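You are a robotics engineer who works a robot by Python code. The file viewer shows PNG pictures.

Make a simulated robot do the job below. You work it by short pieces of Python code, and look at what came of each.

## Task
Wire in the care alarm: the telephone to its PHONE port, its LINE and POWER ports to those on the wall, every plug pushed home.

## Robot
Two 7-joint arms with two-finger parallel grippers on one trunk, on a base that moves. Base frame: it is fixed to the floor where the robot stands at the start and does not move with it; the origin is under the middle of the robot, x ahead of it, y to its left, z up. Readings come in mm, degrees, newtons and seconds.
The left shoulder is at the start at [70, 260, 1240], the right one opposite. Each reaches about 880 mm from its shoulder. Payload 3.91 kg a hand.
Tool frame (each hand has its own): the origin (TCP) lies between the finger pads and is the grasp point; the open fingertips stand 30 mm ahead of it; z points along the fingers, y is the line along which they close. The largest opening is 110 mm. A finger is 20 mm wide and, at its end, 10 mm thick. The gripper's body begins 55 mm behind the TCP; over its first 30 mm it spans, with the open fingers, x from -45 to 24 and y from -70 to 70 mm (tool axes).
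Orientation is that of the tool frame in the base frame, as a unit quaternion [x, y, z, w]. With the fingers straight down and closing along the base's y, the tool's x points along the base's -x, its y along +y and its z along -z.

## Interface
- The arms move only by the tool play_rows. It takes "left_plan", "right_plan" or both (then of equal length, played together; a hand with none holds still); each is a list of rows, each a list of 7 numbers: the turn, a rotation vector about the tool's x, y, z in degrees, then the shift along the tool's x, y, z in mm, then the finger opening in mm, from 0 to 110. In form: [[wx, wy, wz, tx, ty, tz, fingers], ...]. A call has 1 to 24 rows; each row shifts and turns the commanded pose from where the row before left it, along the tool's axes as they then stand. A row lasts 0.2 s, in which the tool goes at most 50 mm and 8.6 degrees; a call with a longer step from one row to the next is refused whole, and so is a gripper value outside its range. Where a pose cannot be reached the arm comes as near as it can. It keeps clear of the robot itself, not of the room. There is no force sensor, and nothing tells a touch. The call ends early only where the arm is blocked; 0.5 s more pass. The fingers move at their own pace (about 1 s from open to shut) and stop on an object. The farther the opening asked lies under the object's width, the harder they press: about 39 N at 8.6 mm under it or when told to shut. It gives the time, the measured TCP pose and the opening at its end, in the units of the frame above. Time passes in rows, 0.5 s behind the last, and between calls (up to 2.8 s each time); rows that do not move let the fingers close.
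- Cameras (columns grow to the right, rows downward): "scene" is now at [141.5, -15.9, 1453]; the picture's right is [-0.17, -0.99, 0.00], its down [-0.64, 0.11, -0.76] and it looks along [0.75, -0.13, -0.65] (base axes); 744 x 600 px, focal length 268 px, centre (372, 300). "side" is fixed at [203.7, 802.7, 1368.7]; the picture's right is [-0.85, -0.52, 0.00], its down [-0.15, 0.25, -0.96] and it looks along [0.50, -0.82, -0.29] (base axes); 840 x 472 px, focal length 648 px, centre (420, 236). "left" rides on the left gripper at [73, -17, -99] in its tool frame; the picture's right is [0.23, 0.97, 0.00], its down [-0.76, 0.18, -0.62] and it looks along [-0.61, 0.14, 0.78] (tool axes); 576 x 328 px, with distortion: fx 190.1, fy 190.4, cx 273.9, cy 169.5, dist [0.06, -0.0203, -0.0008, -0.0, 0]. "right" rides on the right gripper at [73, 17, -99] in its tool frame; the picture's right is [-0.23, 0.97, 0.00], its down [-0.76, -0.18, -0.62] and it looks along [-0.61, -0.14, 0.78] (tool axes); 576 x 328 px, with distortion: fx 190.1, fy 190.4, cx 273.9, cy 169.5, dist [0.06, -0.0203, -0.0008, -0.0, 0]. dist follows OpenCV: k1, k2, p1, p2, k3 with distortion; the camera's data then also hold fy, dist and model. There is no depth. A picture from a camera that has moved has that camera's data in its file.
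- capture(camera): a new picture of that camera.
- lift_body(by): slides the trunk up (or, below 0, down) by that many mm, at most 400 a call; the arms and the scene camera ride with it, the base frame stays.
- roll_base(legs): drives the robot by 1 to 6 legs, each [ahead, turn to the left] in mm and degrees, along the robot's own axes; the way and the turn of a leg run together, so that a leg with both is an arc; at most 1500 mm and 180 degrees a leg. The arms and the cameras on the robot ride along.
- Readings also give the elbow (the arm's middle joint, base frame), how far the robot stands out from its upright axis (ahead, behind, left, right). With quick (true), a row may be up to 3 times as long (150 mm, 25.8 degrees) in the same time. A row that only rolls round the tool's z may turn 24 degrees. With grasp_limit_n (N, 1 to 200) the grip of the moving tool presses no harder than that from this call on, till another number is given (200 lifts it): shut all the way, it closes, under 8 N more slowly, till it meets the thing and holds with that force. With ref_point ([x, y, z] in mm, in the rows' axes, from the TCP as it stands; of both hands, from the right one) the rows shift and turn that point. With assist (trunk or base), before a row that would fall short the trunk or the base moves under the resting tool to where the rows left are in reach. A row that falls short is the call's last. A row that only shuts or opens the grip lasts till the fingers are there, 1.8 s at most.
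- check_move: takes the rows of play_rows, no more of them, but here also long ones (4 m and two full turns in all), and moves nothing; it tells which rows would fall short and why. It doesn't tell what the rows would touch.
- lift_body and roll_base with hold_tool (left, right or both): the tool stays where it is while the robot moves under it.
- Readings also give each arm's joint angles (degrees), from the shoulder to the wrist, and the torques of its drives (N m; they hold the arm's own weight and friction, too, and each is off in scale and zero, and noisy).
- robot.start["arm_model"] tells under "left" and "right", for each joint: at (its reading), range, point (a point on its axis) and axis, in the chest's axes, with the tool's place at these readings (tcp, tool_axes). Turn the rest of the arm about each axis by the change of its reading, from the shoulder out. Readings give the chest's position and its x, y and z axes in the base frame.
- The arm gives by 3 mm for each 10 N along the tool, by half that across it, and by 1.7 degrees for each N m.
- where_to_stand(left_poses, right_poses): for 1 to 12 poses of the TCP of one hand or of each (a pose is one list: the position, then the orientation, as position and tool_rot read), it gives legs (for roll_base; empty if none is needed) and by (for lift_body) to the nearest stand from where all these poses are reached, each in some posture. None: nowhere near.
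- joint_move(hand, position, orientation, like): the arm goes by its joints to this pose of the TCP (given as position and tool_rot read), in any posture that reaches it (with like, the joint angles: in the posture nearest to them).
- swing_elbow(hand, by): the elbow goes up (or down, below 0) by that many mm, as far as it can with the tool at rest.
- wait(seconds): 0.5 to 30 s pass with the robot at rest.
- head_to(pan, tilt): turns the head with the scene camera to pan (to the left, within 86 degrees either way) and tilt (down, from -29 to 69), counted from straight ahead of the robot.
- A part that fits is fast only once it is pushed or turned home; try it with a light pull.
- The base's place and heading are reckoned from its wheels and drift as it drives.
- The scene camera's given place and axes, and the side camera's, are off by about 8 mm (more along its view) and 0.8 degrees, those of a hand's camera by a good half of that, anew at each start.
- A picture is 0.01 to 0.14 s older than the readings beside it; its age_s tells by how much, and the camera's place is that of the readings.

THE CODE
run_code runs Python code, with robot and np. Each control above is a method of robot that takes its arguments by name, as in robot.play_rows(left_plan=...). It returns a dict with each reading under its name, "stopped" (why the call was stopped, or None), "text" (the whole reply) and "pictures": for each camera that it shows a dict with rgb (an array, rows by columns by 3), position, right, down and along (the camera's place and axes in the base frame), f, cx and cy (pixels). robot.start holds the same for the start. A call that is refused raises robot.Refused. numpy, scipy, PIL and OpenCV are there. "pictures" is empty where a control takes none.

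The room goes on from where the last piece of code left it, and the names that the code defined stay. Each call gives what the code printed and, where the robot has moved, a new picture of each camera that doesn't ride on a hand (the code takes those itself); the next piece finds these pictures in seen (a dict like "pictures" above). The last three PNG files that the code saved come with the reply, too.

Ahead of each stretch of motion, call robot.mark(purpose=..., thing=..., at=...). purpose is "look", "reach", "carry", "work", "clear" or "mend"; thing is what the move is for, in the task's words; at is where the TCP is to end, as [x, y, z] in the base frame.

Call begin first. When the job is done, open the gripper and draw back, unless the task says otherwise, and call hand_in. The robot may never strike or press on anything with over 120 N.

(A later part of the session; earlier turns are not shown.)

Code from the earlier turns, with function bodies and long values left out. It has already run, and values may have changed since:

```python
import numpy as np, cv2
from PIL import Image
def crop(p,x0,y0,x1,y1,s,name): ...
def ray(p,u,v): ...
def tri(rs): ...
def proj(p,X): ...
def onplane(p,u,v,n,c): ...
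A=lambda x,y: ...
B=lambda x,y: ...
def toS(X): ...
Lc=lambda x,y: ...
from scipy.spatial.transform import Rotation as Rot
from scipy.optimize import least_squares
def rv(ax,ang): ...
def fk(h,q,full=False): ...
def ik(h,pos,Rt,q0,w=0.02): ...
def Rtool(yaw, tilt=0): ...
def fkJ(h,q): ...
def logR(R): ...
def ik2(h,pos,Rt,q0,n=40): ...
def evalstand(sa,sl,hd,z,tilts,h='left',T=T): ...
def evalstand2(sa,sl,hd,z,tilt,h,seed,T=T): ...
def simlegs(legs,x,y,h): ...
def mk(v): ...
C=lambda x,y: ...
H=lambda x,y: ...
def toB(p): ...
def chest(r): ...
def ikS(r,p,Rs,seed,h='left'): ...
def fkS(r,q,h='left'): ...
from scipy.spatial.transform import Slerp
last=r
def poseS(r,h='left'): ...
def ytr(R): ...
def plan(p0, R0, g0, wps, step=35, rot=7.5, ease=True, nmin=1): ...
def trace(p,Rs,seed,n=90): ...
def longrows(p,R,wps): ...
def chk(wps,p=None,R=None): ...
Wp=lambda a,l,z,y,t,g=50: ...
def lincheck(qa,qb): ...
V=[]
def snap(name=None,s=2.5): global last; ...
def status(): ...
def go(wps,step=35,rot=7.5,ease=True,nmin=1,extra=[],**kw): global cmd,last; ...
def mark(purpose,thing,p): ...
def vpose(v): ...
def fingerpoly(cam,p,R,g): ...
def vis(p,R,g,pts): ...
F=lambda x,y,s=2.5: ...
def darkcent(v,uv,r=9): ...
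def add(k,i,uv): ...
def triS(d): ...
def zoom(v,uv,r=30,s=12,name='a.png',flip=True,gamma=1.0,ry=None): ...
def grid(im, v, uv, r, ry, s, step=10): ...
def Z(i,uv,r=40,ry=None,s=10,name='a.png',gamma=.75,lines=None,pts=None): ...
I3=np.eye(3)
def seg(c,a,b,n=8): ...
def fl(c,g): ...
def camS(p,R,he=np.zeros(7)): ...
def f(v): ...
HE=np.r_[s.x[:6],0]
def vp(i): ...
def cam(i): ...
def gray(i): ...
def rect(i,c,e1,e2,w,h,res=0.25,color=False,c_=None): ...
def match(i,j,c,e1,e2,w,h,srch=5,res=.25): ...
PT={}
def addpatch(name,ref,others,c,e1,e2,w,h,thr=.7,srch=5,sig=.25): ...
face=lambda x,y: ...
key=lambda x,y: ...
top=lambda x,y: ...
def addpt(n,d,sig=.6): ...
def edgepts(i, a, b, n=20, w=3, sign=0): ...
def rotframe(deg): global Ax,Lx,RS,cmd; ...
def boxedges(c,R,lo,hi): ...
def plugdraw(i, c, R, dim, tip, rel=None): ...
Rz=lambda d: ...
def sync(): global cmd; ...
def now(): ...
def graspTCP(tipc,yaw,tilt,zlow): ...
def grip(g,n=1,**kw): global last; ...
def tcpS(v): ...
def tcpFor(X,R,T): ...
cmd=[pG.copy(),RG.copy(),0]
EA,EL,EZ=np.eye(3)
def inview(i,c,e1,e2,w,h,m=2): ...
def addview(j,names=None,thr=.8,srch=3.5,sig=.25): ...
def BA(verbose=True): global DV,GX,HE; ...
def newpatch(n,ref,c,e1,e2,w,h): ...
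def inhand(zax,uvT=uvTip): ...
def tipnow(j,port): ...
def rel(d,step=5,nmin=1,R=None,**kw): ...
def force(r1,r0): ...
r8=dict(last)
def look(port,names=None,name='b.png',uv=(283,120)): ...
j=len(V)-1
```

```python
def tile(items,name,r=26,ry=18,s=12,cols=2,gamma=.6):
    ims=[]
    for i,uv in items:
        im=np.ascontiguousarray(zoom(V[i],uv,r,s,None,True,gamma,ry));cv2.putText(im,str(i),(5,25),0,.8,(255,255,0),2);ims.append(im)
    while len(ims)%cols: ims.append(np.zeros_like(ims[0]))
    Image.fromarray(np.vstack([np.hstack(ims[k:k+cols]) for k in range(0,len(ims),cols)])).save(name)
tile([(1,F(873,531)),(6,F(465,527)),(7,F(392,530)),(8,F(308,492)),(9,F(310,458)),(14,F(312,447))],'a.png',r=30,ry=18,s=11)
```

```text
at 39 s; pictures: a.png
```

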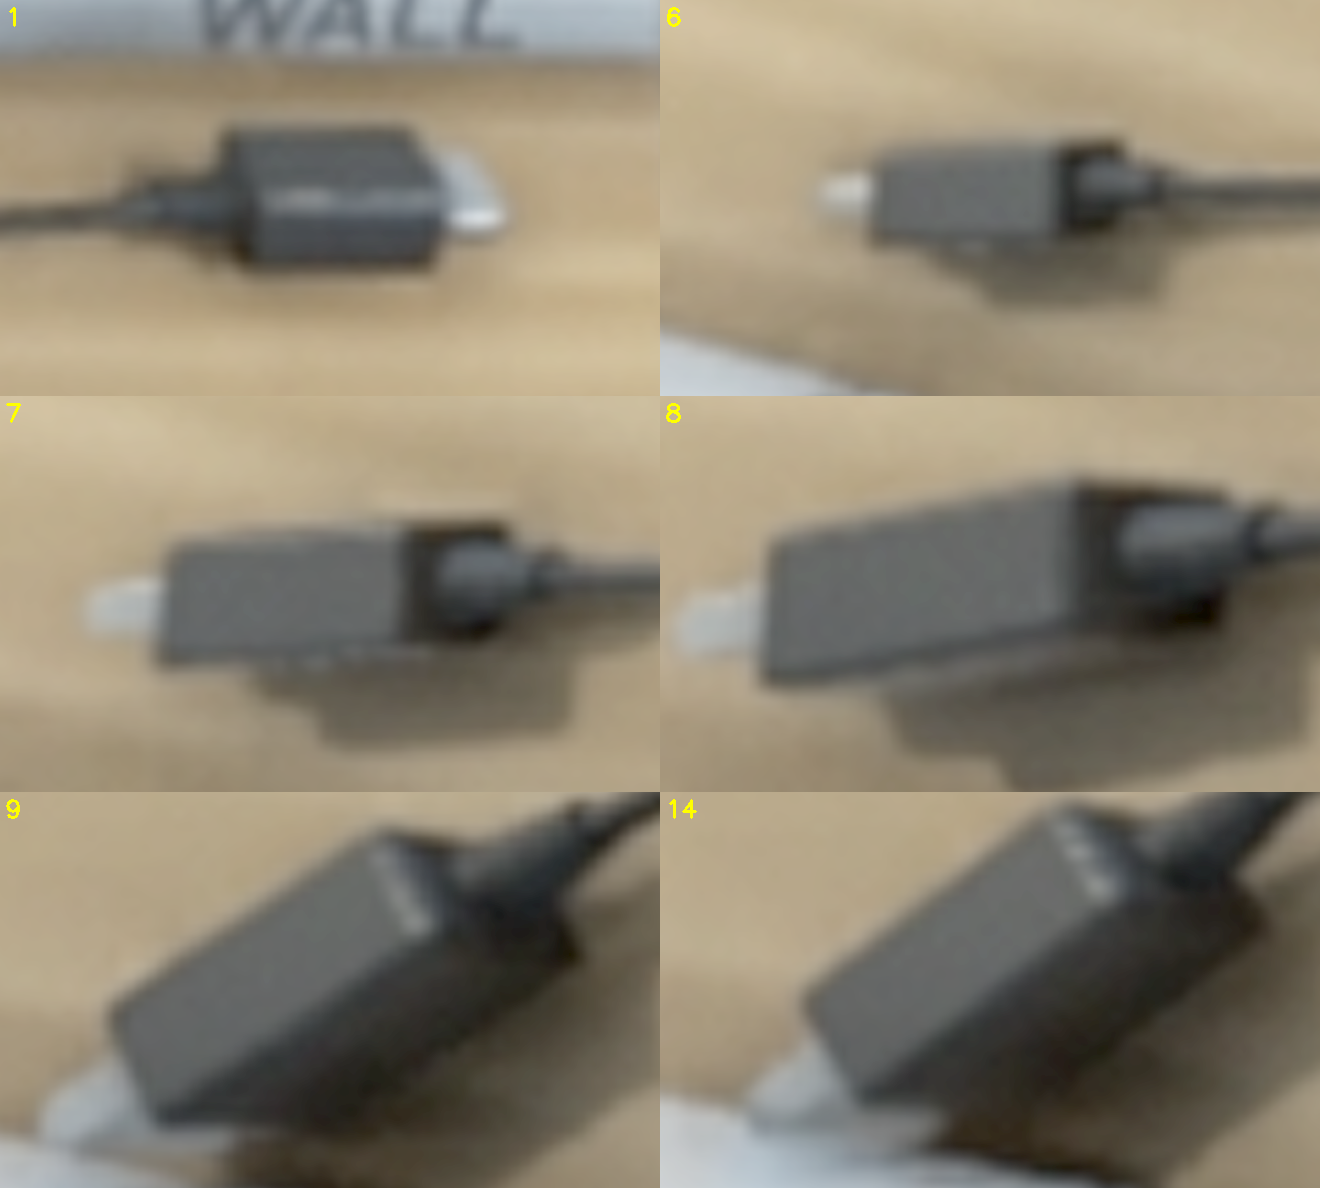

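```python
c0=camS(np.zeros(3),I3,HE)
for uv in[(200,42),(1390,150),(322,207),(1212,330)]: print('rail',onplane(c0,*F(*uv),[1,0,0],24.4))
def ortho(i,z,a0,a1,l0,l1,res=.5,c_=None):
    im=rect(i,[(a0+a1)/2,(l0+l1)/2,z],-EL,-EA,(l1-l0)/2,(a1-a0)/2,res,True,c_);im=np.ascontiguousarray(im)
    for l in range(int(np.ceil(l0/50))*50,int(l1)+1,50):
        x=int((l1-l)/res);cv2.line(im,(x,0),(x,im.shape[0]),(255,255,0),1) if False else None;cv2.putText(im,str(l),(x-12,12),0,.4,(255,255,0),1)
        for a in range(int(np.ceil(a0/50))*50,int(a1)+1,50): cv2.drawMarker(im,(x,int((a1-a)/res)),(255,0,0),cv2.MARKER_CROSS,7,1)
    for a in range(int(np.ceil(a0/50))*50,int(a1)+1,50): cv2.putText(im,str(a),(2,int((a1-a)/res)+4),0,.4,(255,255,0),1)
    return im
Image.fromarray(ortho(6,863,-40,300,-30,630)).save('a.png')
for n,uv in [('FR',(938,344)),('FL',(1178,384)),('BR',(908,608)),('BL',(1188,686))]:
    print(n,[onplane(cam(6),*F(*uv),EZ,z) for z in((885,) if n[0]=='F' else (908,))])
print('BR',triS({1:F(384,504),2:F(712,493),6:F(912,607),7:F(1000,630)}))
print('handset',triS({2:F(497,550),1:F(135,497)}))
Image.fromarray(ortho(3,868,-40,120,420,630,.25)).save('b.png')
Z(3,F(1300,440),35,35,14,'c.png')
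```

```text
rail [ 24.4   51.94 -74.82]
rail [ 24.4  -53.44 -74.6 ]
rail [ 24.4   52.38 -56.5 ]
rail [ 24.4  -53.66 -56.56]
FR [array([ 35.3 , 348.84, 885.  ])]
FL [array([ 33.4 , 473.24, 885.  ])]
BR [array([179.61, 349.65, 908.  ])]
BL [array([178.94, 467.25, 908.  ])]
BR (array([179.93, 350.19, 908.2 ]), [0.2, 0.9, 1.7, 1.7])
handset (array([170.19, 423.41, 920.74]), [0.4, 0.4])
at 39 s; pictures: a.png, b.png, c.png
```

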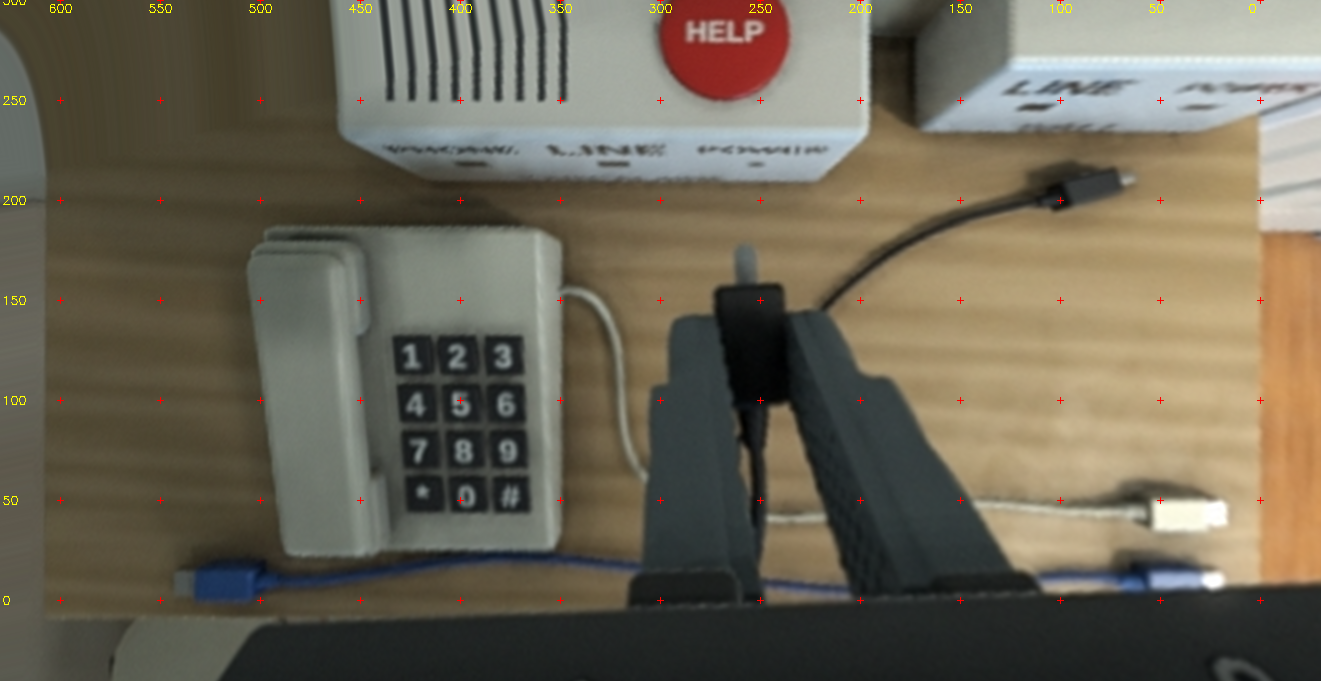

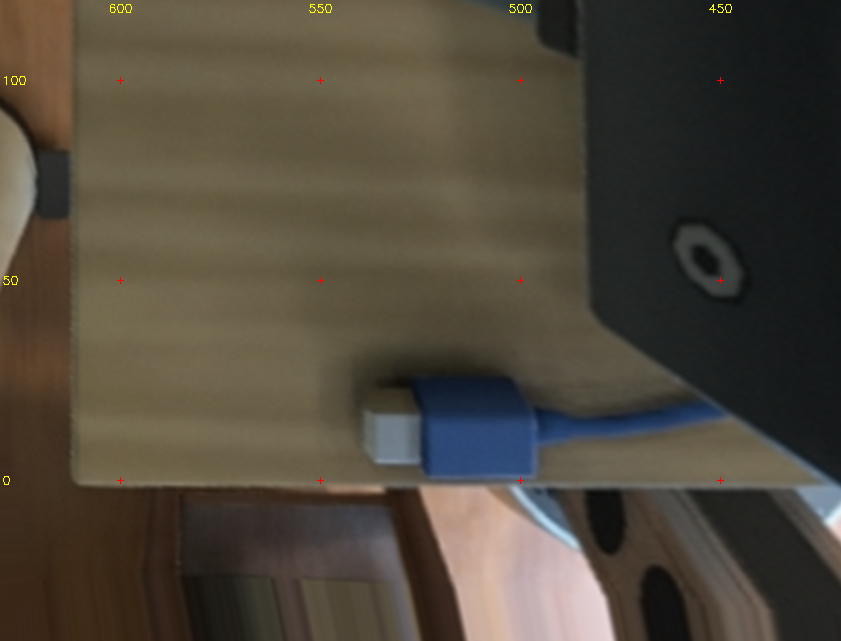

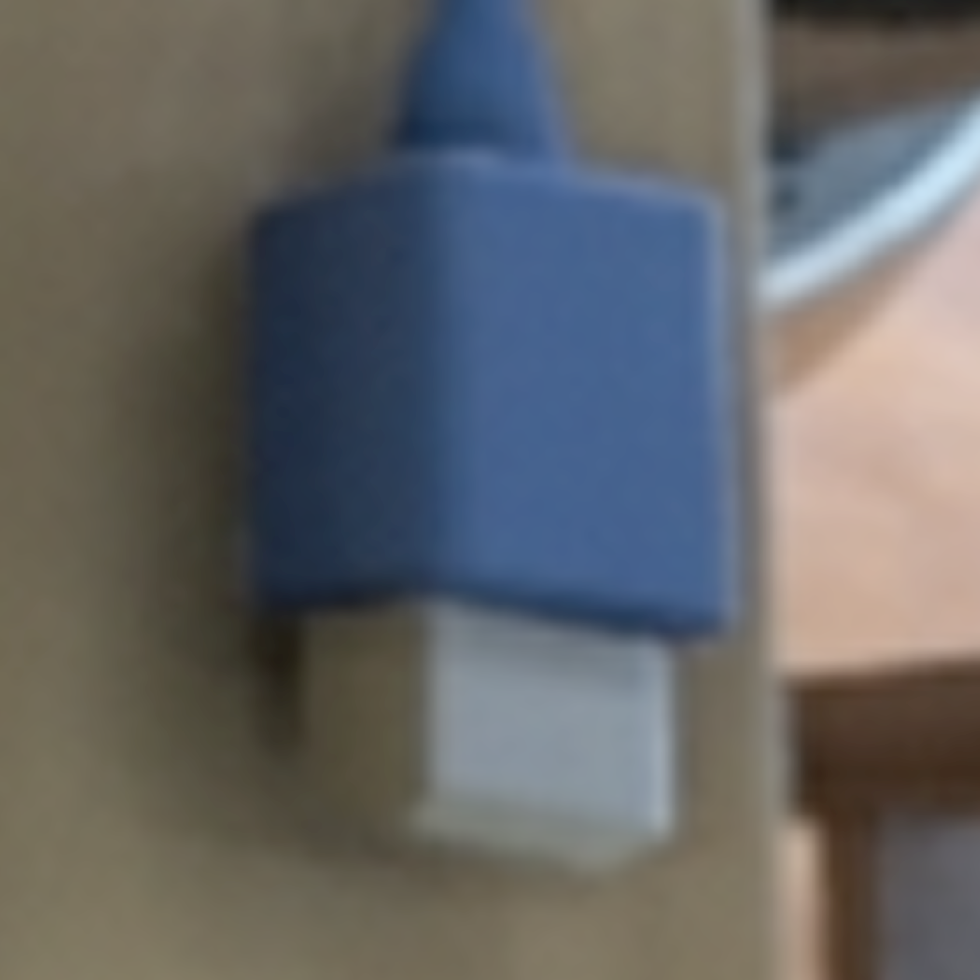

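```python
def corners(c,R,dim): 
    return lambda x,y,z: c+R@np.array([x*dim[0],y*dim[1]/2,z*dim[2]/2])
z14=Z(14,F(310,450),40,28,16,'a.png',gamma=.6)
# visible corners in view 14 (x: 0 front,-1 rear; y +left; z +up)
P14=[((0,-1,1),z14(378,445)),((0,1,1),z14(466,596)),((-1,-1,1),z14(760,150)),((-1,1,1),z14(830,305)),((-1,1,-1),z14(1058,328))]
def f(v):
    cf=corners(np.array([v[0],v[1],860+v[5]/2]),Rz(v[2]),v[3:6])
    return np.r_[np.concatenate([proj(cam(14),cf(*k))[0]-uv for k,uv in P14]),(v[3]-26)/3]
s=least_squares(f,[220,85,-45,26,13,18]);print(s.x,s.fun);u14=s.x
c=np.array([u14[0],u14[1],860+u14[5]/2])
Z(14,F(310,450),40,28,16,'a.png',gamma=.6,lines=plugdraw(14,c,Rz(u14[2]),u14[3:6],(10,4.5,12)))
z1_=Z(1,F(873,531),28,18,22,'b.png',gamma=.6,lines=plugdraw(1,np.array([200.5,101,866.5]),Rz(-90),(26,18,13),(10,12,4.5)))
```

```text
[226.16  77.75 -37.38  25.81  11.53  14.35] [ 0.    0.04  0.21  0.2   0.48 -0.35 -0.75  0.47  0.07 -0.4  -0.06]
at 39 s; pictures: a.png, b.png
```

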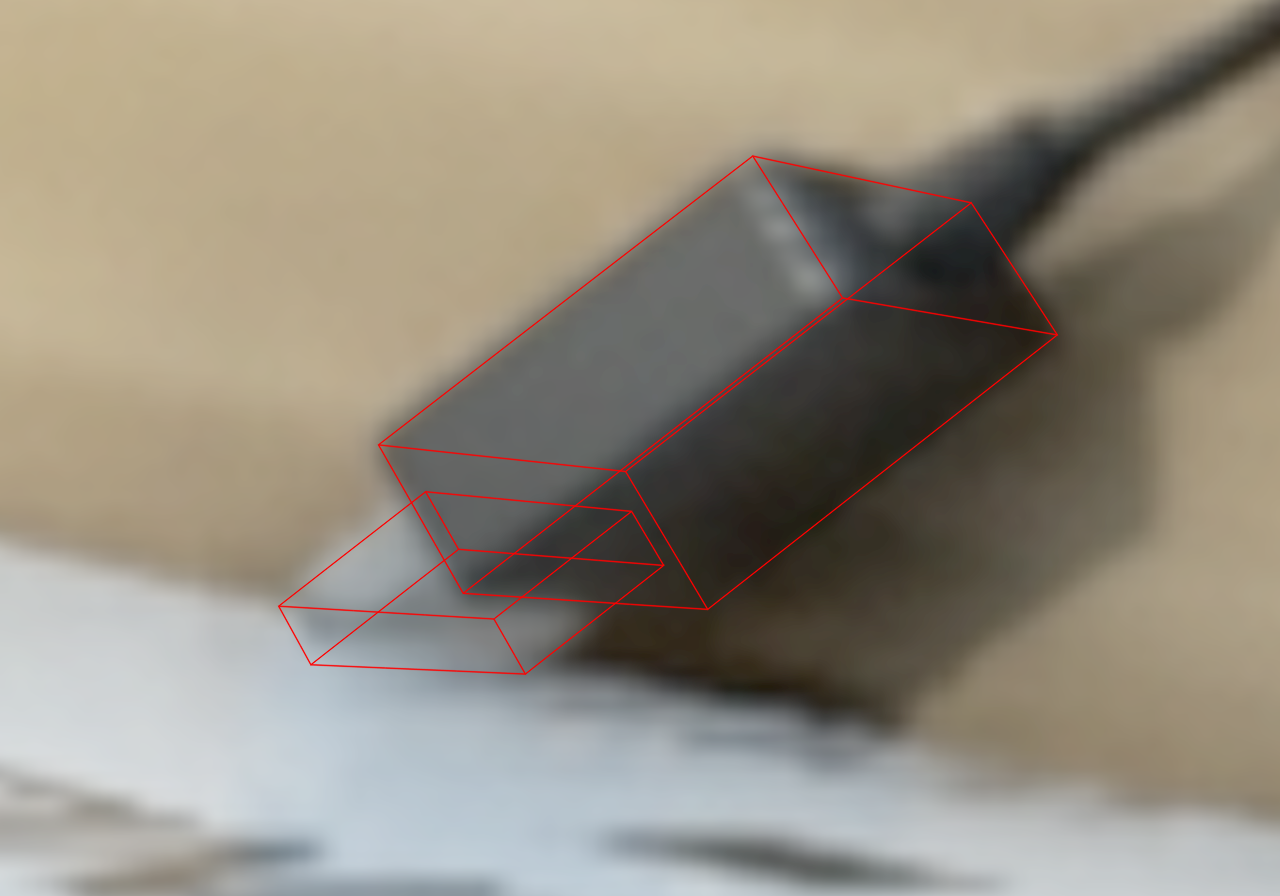

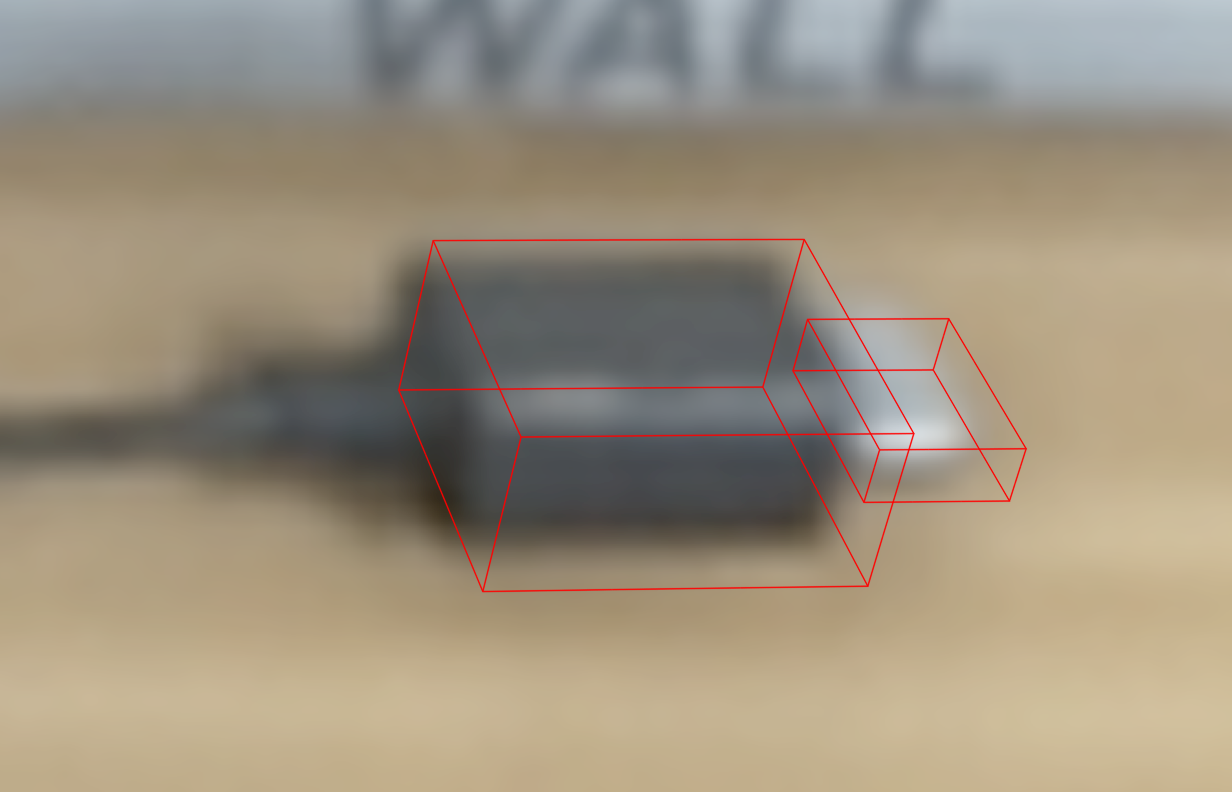

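```python
def zroll(Ra,Rb,t,sense):
    # interpolate: z axis by shortest arc, roll about z in the given sense (+1/-1 about tool z)
    ax=np.cross(Ra[:,2],Rb[:,2]);s_=np.linalg.norm(ax);an=np.arctan2(s_,Ra[:,2]@Rb[:,2]);ax=ax/s_ if s_>1e-9 else EZ
    M=(rv(ax,an)@Ra).T@Rb;ro=np.arctan2(M[1,0],M[0,0])
    if sense and np.sign(ro)!=sense: ro+=sense*2*np.pi
    return rv(ax,an*t)@Ra@rv(EZ,ro*t)
yawU=u14[2];ua=np.array([np.cos(np.radians(yawU)),np.sin(np.radians(yawU))]);ul=np.array([-ua[1],ua[0]])
pg,Rg=graspTCP(u14[:2]-18.5*ua-2*ul,yawU,25,862.5);print(pg)
hov=pg-48*Rg[:,2]
mark('clear',"power lead's plug in the care alarm's POWER port",cmd[0]+[-10,0,40])
go([(cmd[0]+[3,0,0],cmd[1],32)],step=4,extra=[[0,0,0,0,0,0,32]])
R0=cmd[1];p0=cmd[0].copy()
w=[(p0+[-14,0,42],zroll(R0,Rg,.03,-1),32),([155,200,990],zroll(R0,Rg,.45,-1),32),(hov+[-8,15,25],zroll(R0,Rg,.88,-1),34),(hov,Rg,34)]
rows=plan(*cmd,w,step=30,rot=8.2);print(len(rows),robot.check_move(left_plan=rows)['text'])
mark('mend',"power lead's wall plug, which has rolled onto its side",pg)
go(w,step=30,rot=8.2)
snap('a.png');now();j=len(V)-1
addview(j);BA(False);addview(j);BA()
c=np.array([u14[0],u14[1],867.7])
Z(j,proj(cam(j),c)[0],45,40,12,'b.png',gamma=.6,lines=plugdraw(j,c,Rz(u14[2]),(26,12.5,15.5),(8.5,4.5,12)))
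```

```text
[200.17  95.09 893.92]
2 rows
meas [180.87, 257.28, 928.3] [-179.75, -24.85, -0.21] cmd [179.93, 257.06, 928.83] [-180.0, -25.0, 0.0] grip 31.9 stopped None 
 q [76.0, 48.7, -120.3, 97.8, -38.1, -36.5, -29.9] tau [16.84, 5.81, 5.33, 2.68, 0.62, -0.28, 0.09] chest z 1405.4 t 40.2
20 every row is in reach
20 rows
meas [183.81, 107.68, 934.9] [-37.49, 24.96, -0.05] cmd [184.05, 107.41, 937.42] [-37.38, 25.0, 0.0] grip 34.4 stopped None 
 q [62.3, 40.2, -91.9, 90.6, -43.9, -30.8, 106.9] tau [18.46, 6.34, 6.57, 4.0, 1.14, 0.01, 0.04] chest z 1402.3 t 44.9
view 15 pose [183.06 107.38 934.64] [-37.45  24.98  -0.09] grip 34.4
15 WPOWER:0.97[1.9, 1.8] tWPO:0.88[1.8, 1.2]
15 WPOWER:0.97[0.2, 0.4] tWPO:0.89[0.2, 0.0]
HE [-3.09  0.75  6.89  0.25 -0.05  0.39  0.02] +- [0.3  0.18 0.61 0.06 0.06 0.04 0.14] GX [  0.82   9.52  29.74  24.71 -64.82  44.78  24.54 -56.77]
{'fing': 0.52, 'scr': 0.58, 'rail': 0.29, 'fe': 0.26, 'prior': 0.58, 'dv': 0.73, 'v0': 0.42, 'v1': 0.24, 'v2': 0.21, 'v3': 0.17, 'v6': 0.38, 'v7': 0.19, 'v8': 0.2, 'v9': 0.31, 'v10': 0.23, 'v11': 0.23, 'v12': 0.36, 'v13': 0.15, 'v14': 0.36, 'v15': 0.53, 'lvl': 0.3, 'lin': 0.07}
dv 12 [ 0.03  0.4  -0.68  0.02  0.01  0.03]
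dv 13 [-0.37  0.53  0.26  0.01 -0.01  0.03]
dv 14 [ 0.27 -0.56  0.86  0.   -0.01 -0.05]
dv 15 [ 0.57  0.45  0.38 -0.   -0.02  0.02]
PHONE [209.42 380.73 901.66] [0.33 0.31 0.63]
LINE [209.23 318.9  901.64] [0.3  0.23 0.62]
POWER [209.05 257.08 901.63] [0.31 0.22 0.63]
WLINE [233.83 134.93 901.55] [0.32 0.39 0.62]
WPOWER [233.59  63.02 901.45] [0.41 0.52 0.62]
at 45 s; pictures: scene, side, a.png, b.png
```

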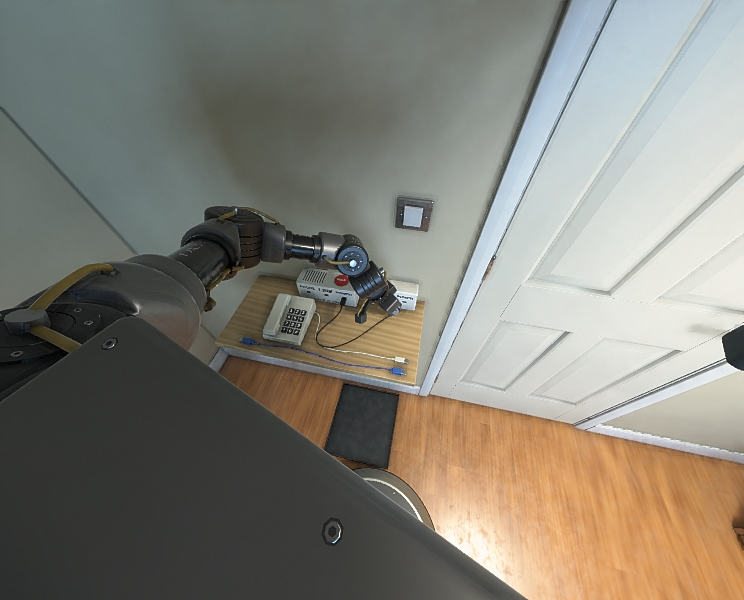

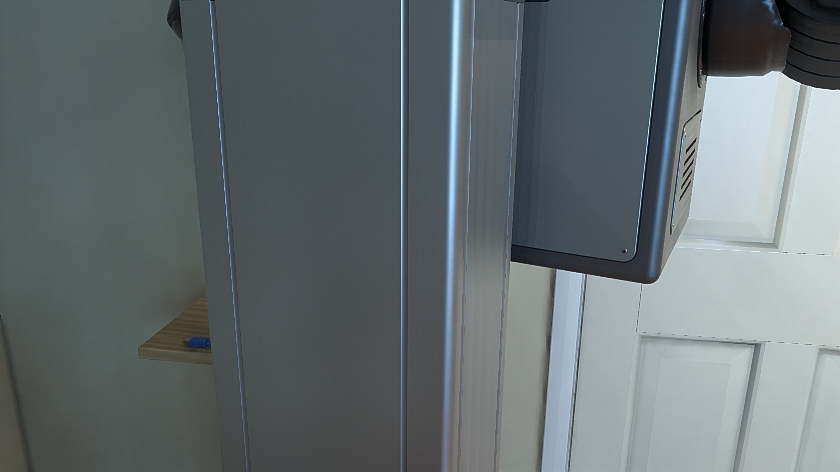

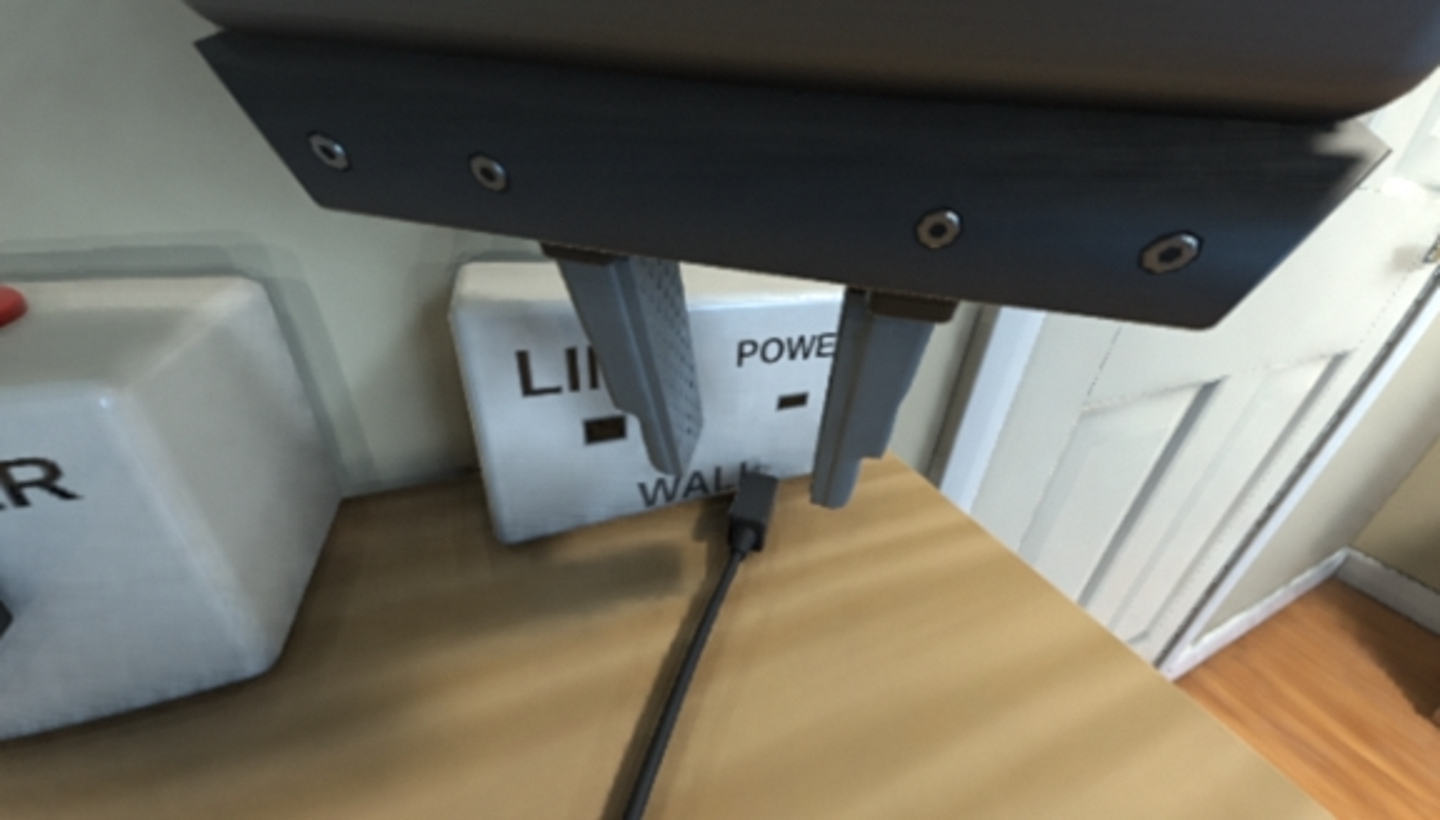

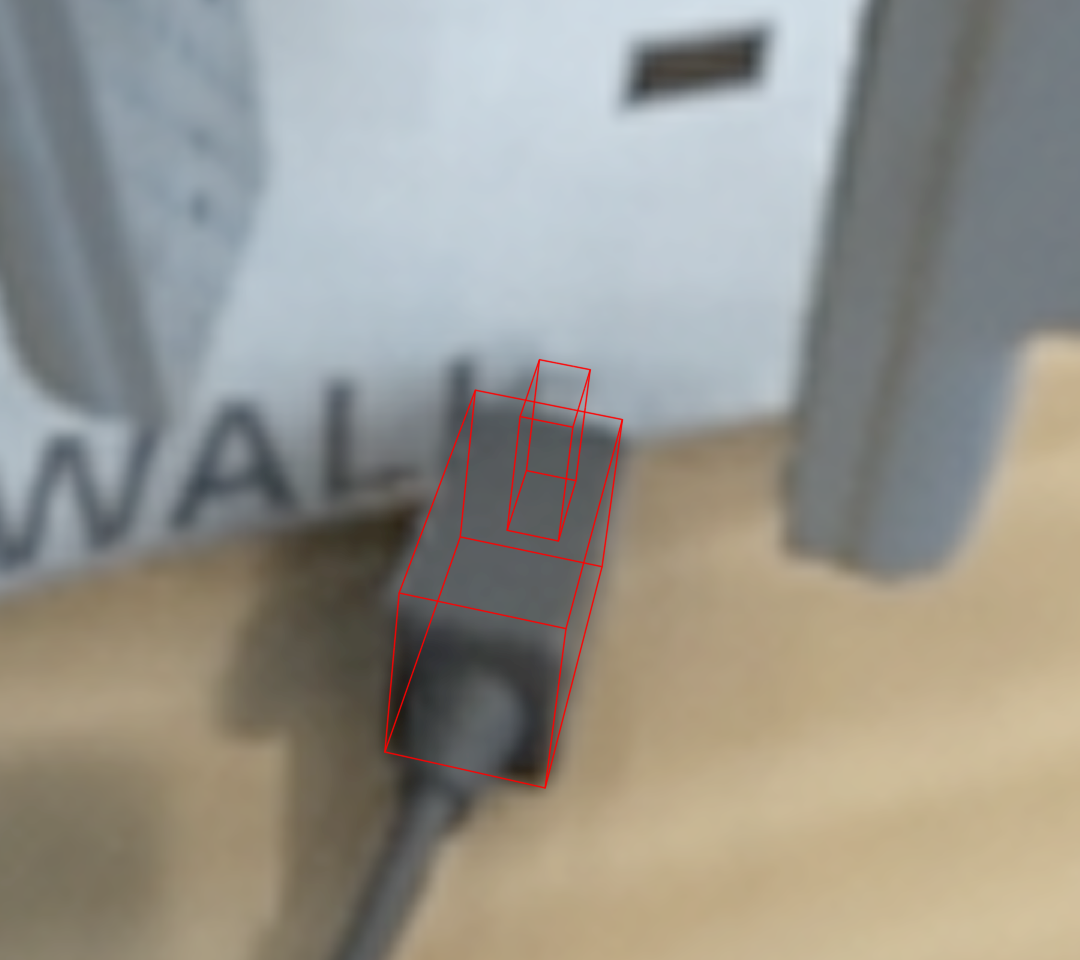

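```python
def boxpts(lo,hi,n=5):
    g=np.meshgrid(*[np.linspace(a,b,max(2,int((b-a)/n)+1)) for a,b in zip(lo,hi)],indexing='ij');Pn=np.stack(g,-1).reshape(-1,3)
    return Pn[((np.abs(Pn-lo)<1e-6)|(np.abs(Pn-hi)<1e-6)).any(1)]
def handpts(g):
    o={}
    for s in(1,-1):
        a=np.r_[boxpts([-10,g/2,8],[10,g/2+10,30],2.5),boxpts([-10,g/2,-42],[10,g/2+17,9],3),boxpts([-13,g/2,-56],[13,g/2+22,-42],4)];a[:,1]*=s;o['f%+d'%s]=a
    o['rail']=boxpts([-25,-54,-76],[25,54,-55]);o['body']=boxpts([-30,-62,-125],[30,62,-76],8);o['box']=boxpts([-45,-25,-95],[-24,25,-55])
    o['cam']=boxpts([50,-40,-135],[100,6,-78],8);o['wrist']=boxpts([-50,-50,-250],[50,50,-125],12)
    return o
ENV={'shelf':([-9,-2,835],[284,612,860]),'alarm':([209,220,860],[284,418,942]),'help':([223,250,942],[272,299,947]),'wbox':([233.6,27,860],[284,171,942]),'wall':([283,-500,0],[400,1200,2000]),'switch':([268,15,1135],[284,120,1245]),
'plugP':([172,249,895],[209,265,909])}
def setphone(da=0,dl=0):
    for k,a0 in enumerate(np.arange(33,180,21)):
        zt=881+ (a0+21-33)*.19
        ENV['ph%d'%k]=([a0+da,349+dl,860],[a0+21+da,470+dl,zt]);ENV['hs%d'%k]=([a0+da,422+dl,860],[a0+21+da,468+dl,zt+21])
setphone()
def clear(p,R,g,skip=(),top=4):
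    out=[]
    for hk,hp in handpts(g).items():
        X=p+hp@R.T
        for ek,(lo,hi) in ENV.items():
            if ek in skip: continue
            d=np.maximum(np.array(lo)-X,X-np.array(hi));dd=np.linalg.norm(np.maximum(d,0),axis=1)+np.minimum(d.max(1),0)
            out.append((round(float(dd.min()),1),hk,ek))
    return sorted(out)[:top]
def pathclear(wps,skip=(),top=5,**kw):
    rows=plan(*cmd,wps,step=10,rot=4,ease=False);p,R=cmd[0].copy(),cmd[1].copy();best={}
    for r_ in rows:
        p=p+R@np.array(r_[3:6]);R=R@Rot.from_rotvec(np.radians(r_[:3])).as_matrix()
        for d,a,b in clear(p,R,max(r_[6],kw.get('gmin',0)),skip,8): best[(a,b)]=min(best.get((a,b),1e9),d)
    return sorted((d,k) for k,d in best.items())[:top]
def resync():
    global cmd
    p,R=vp(len(V)-1);cmd=[p.copy(),R.copy(),cmd[2]]
resync()
cU=np.array([u14[0]-0.2,u14[1]-0.3,867.7])
pg,Rg=graspTCP(cU[:2]-18.5*ua-1.5*ul,yawU,25,868.0)
print(pg,clear(pg,Rg,23))
TU=Rg.T@(cU-np.r_[1.5*ul,0]-pg);RU=Rg.T@Rz(yawU)   # plug frame in tool
Rp=Rz(-18)@rv(EA,np.radians(-42));Rs_=Rp@RU.T
ps=np.array([192,90,870])-Rs_@TU
cs=np.array([[x,y,z] for x in(0,-26) for y in(-6.25,6.25) for z in(-7.75,7.75)])
def lowest(p,R,g): return min((p+handpts(g)['f+1']@R.T)[:,2]),min((p+R@TU+cs@(R@RU).T)[:,2])
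ps[2]+=860.8-min(lowest(ps,Rs_,12.5));print(ps,ytr(Rs_),Rs_[:,2],lowest(ps,Rs_,12.5),clear(ps,Rs_,12.5,top=7))
print(robot.check_move(left_plan=longrows(*cmd[:2],[(pg,Rg,23),(ps,Rs_,0)]))['text'])
```

```text
[200.28  95.19 899.42] [(3.0, 'f+1', 'wbox'), (8.0, 'f+1', 'shelf'), (8.0, 'f-1', 'shelf'), (15.9, 'rail', 'wbox')]
[168.91 119.82 895.02] [-18.    32.11 -42.  ] [ 0.21 -0.71 -0.67] (np.float64(860.8), np.float64(861.5089902184956)) [(0.8, 'f+1', 'shelf'), (14.0, 'body', 'alarm'), (15.9, 'f-1', 'shelf'), (20.7, 'body', 'plugP'), (21.0, 'wrist', 'alarm'), (22.0, 'rail', 'alarm'), (24.5, 'box', 'alarm')]
every row is in reach
at 45 s; pictures: scene, side
```

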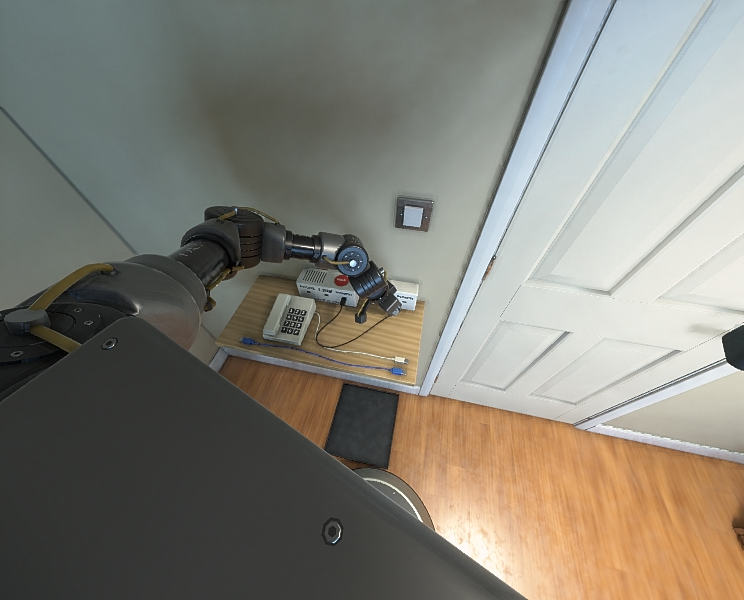

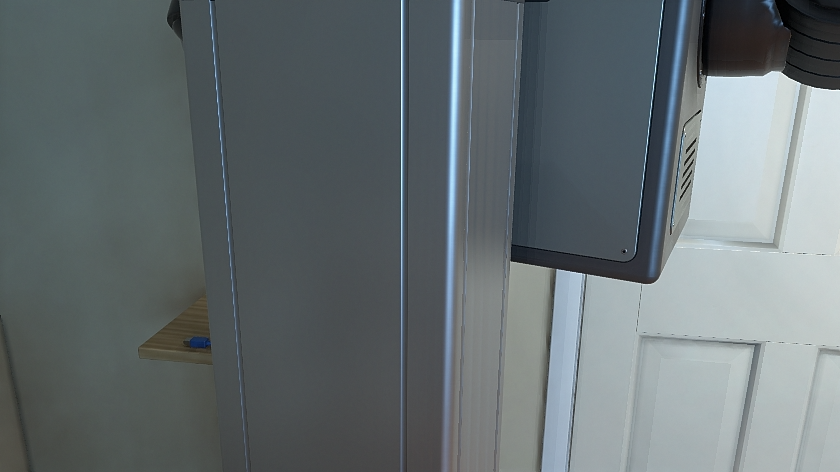

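```python
go([(pg-18*Rg[:,2],Rg,24),(pg,Rg,23)],step=13)
snap();now();j=len(V)-1;addview(j);BA(False)
print(vp(j)[0]-pg)
Z(j,(283,140),50,45,11,'a.png',gamma=.6,lines=plugdraw(j,cU,Rz(yawU),(26,12.5,15.5),(8.5,4.5,12)))
```

```text
5 rows
meas [201.33, 96.57, 899.6] [-37.56, 24.94, -0.04] cmd [200.28, 95.19, 899.42] [-37.38, 25.0, 0.0] grip 23.0 stopped None 
 q [59.8, 35.9, -92.3, 80.8, -39.1, -27.8, 101.3] tau [18.52, 5.06, 5.81, 4.17, 1.25, -0.14, 0.07] chest z 1402.3 t 46.3
view 16 pose [201.18  96.34 899.41] [-37.45  24.95  -0.09] grip 23.0
16
[ 0.91  1.14 -0.01]
at 46 s; pictures: scene, side, a.png
```

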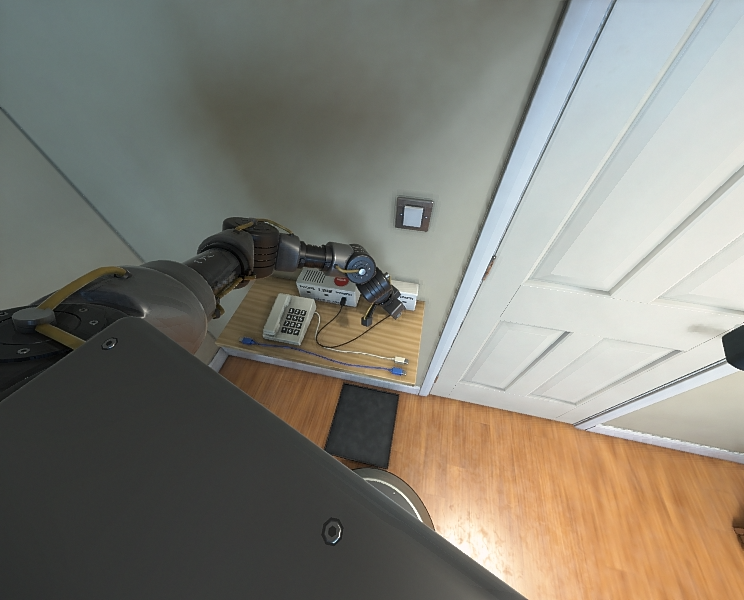

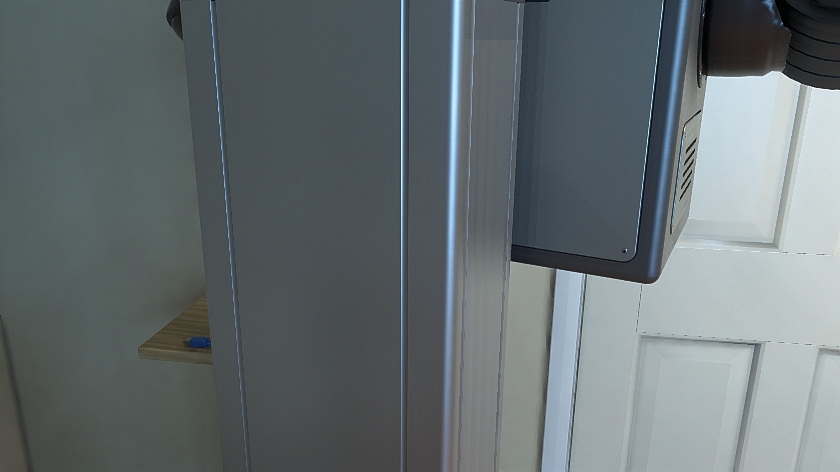

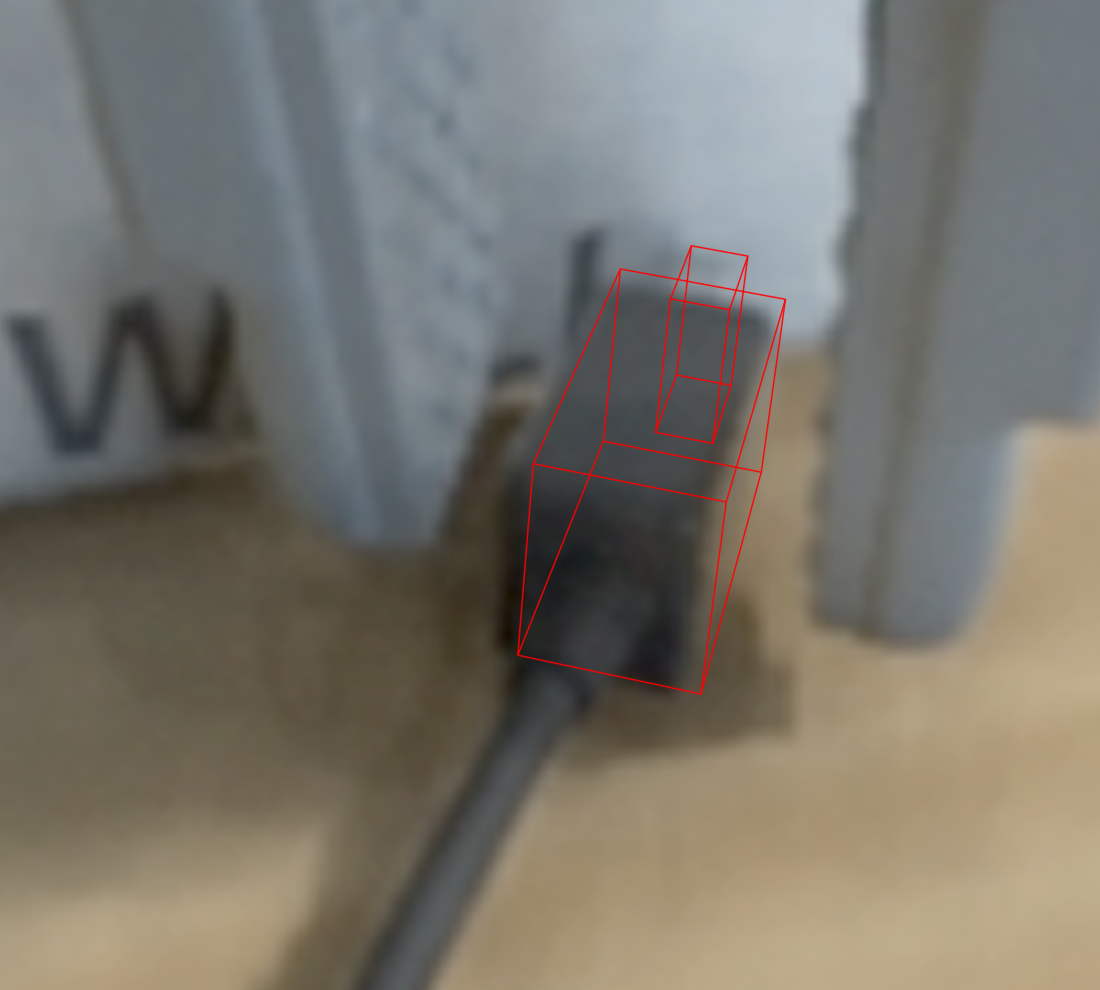

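```python
grip(0)
Rp=Rz(-14)@rv(EA,np.radians(-42));Rs_=Rp@RU.T
ps=np.array([184,80,870])-Rs_@TU
ps[2]+=861.5-min(lowest(ps,Rs_,12.5));print(ps,clear(ps,Rs_,12.5,top=6))
mid=Rot.from_matrix([Rg,Rs_]).mean().as_matrix()
R1=Slerp([0,1],Rot.from_matrix([Rg,Rs_]))(.1).as_matrix()
w=[(pg+[-14,4,7],R1,0),((pg+ps)/2+[-8,0,9],mid,0),(ps,Rs_,0)]
print(pathclear(w,gmin=12.5))
mark('mend',"power lead's wall plug, laid flat again",ps)
go(w,step=12,rot=6)
snap('a.png');now();j=len(V)-1
p,R=vp(j);print(p-ps,lowest(p,R,12.5))
Z(j,(283,140),50,45,11,'b.png',gamma=.6,lines=plugdraw(j,p+R@TU,R@RU,(26,12.5,15.5),(8.5,4.5,12)))
crop(robot.capture(camera='scene')['pictures']['scene'],205,255,435,395,6,'c.png')
```

```text
meas [201.21, 96.51, 899.3] [-37.41, 25.22, 0.31] cmd [200.28, 95.19, 899.42] [-37.38, 25.0, 0.0] grip 12.7 stopped None 
 q [59.6, 35.9, -92.4, 81.0, -38.7, -28.4, 101.1] tau [18.55, 5.47, 6.19, 3.89, 1.08, 0.01, 0.1] chest z 1402.3 t 46.8
[158.88 108.13 895.72] [(1.5, 'f+1', 'shelf'), (16.6, 'f-1', 'shelf'), (28.8, 'rail', 'shelf'), (33.2, 'body', 'alarm'), (33.3, 'body', 'plugP'), (33.4, 'wrist', 'alarm')]
[(1.5, ('f+1', 'shelf')), (13.6, ('f-1', 'shelf')), (15.9, ('f+1', 'wbox')), (23.1, ('rail', 'wbox')), (27.6, ('body', 'alarm'))]
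10 rows
meas [160.51, 109.3, 896.1] [-14.0, 32.56, -41.85] cmd [158.88, 108.13, 895.72] [-14.0, 32.11, -42.0] grip 12.7 stopped None 
 q [41.8, 47.0, -80.3, 84.5, -14.9, -3.0, 118.9] tau [15.27, 8.76, 5.74, 4.82, 1.55, 0.6, 0.09] chest z 1404.1 t 49.3
view 17 pose [160.3  109.13 896.41] [-14.    32.52 -41.84] grip 12.7
[1.42 1.   0.69] (np.float64(862.1823333723837), np.float64(862.8640141189624))
at 49 s; pictures: scene, side, a.png, b.png, c.png
```

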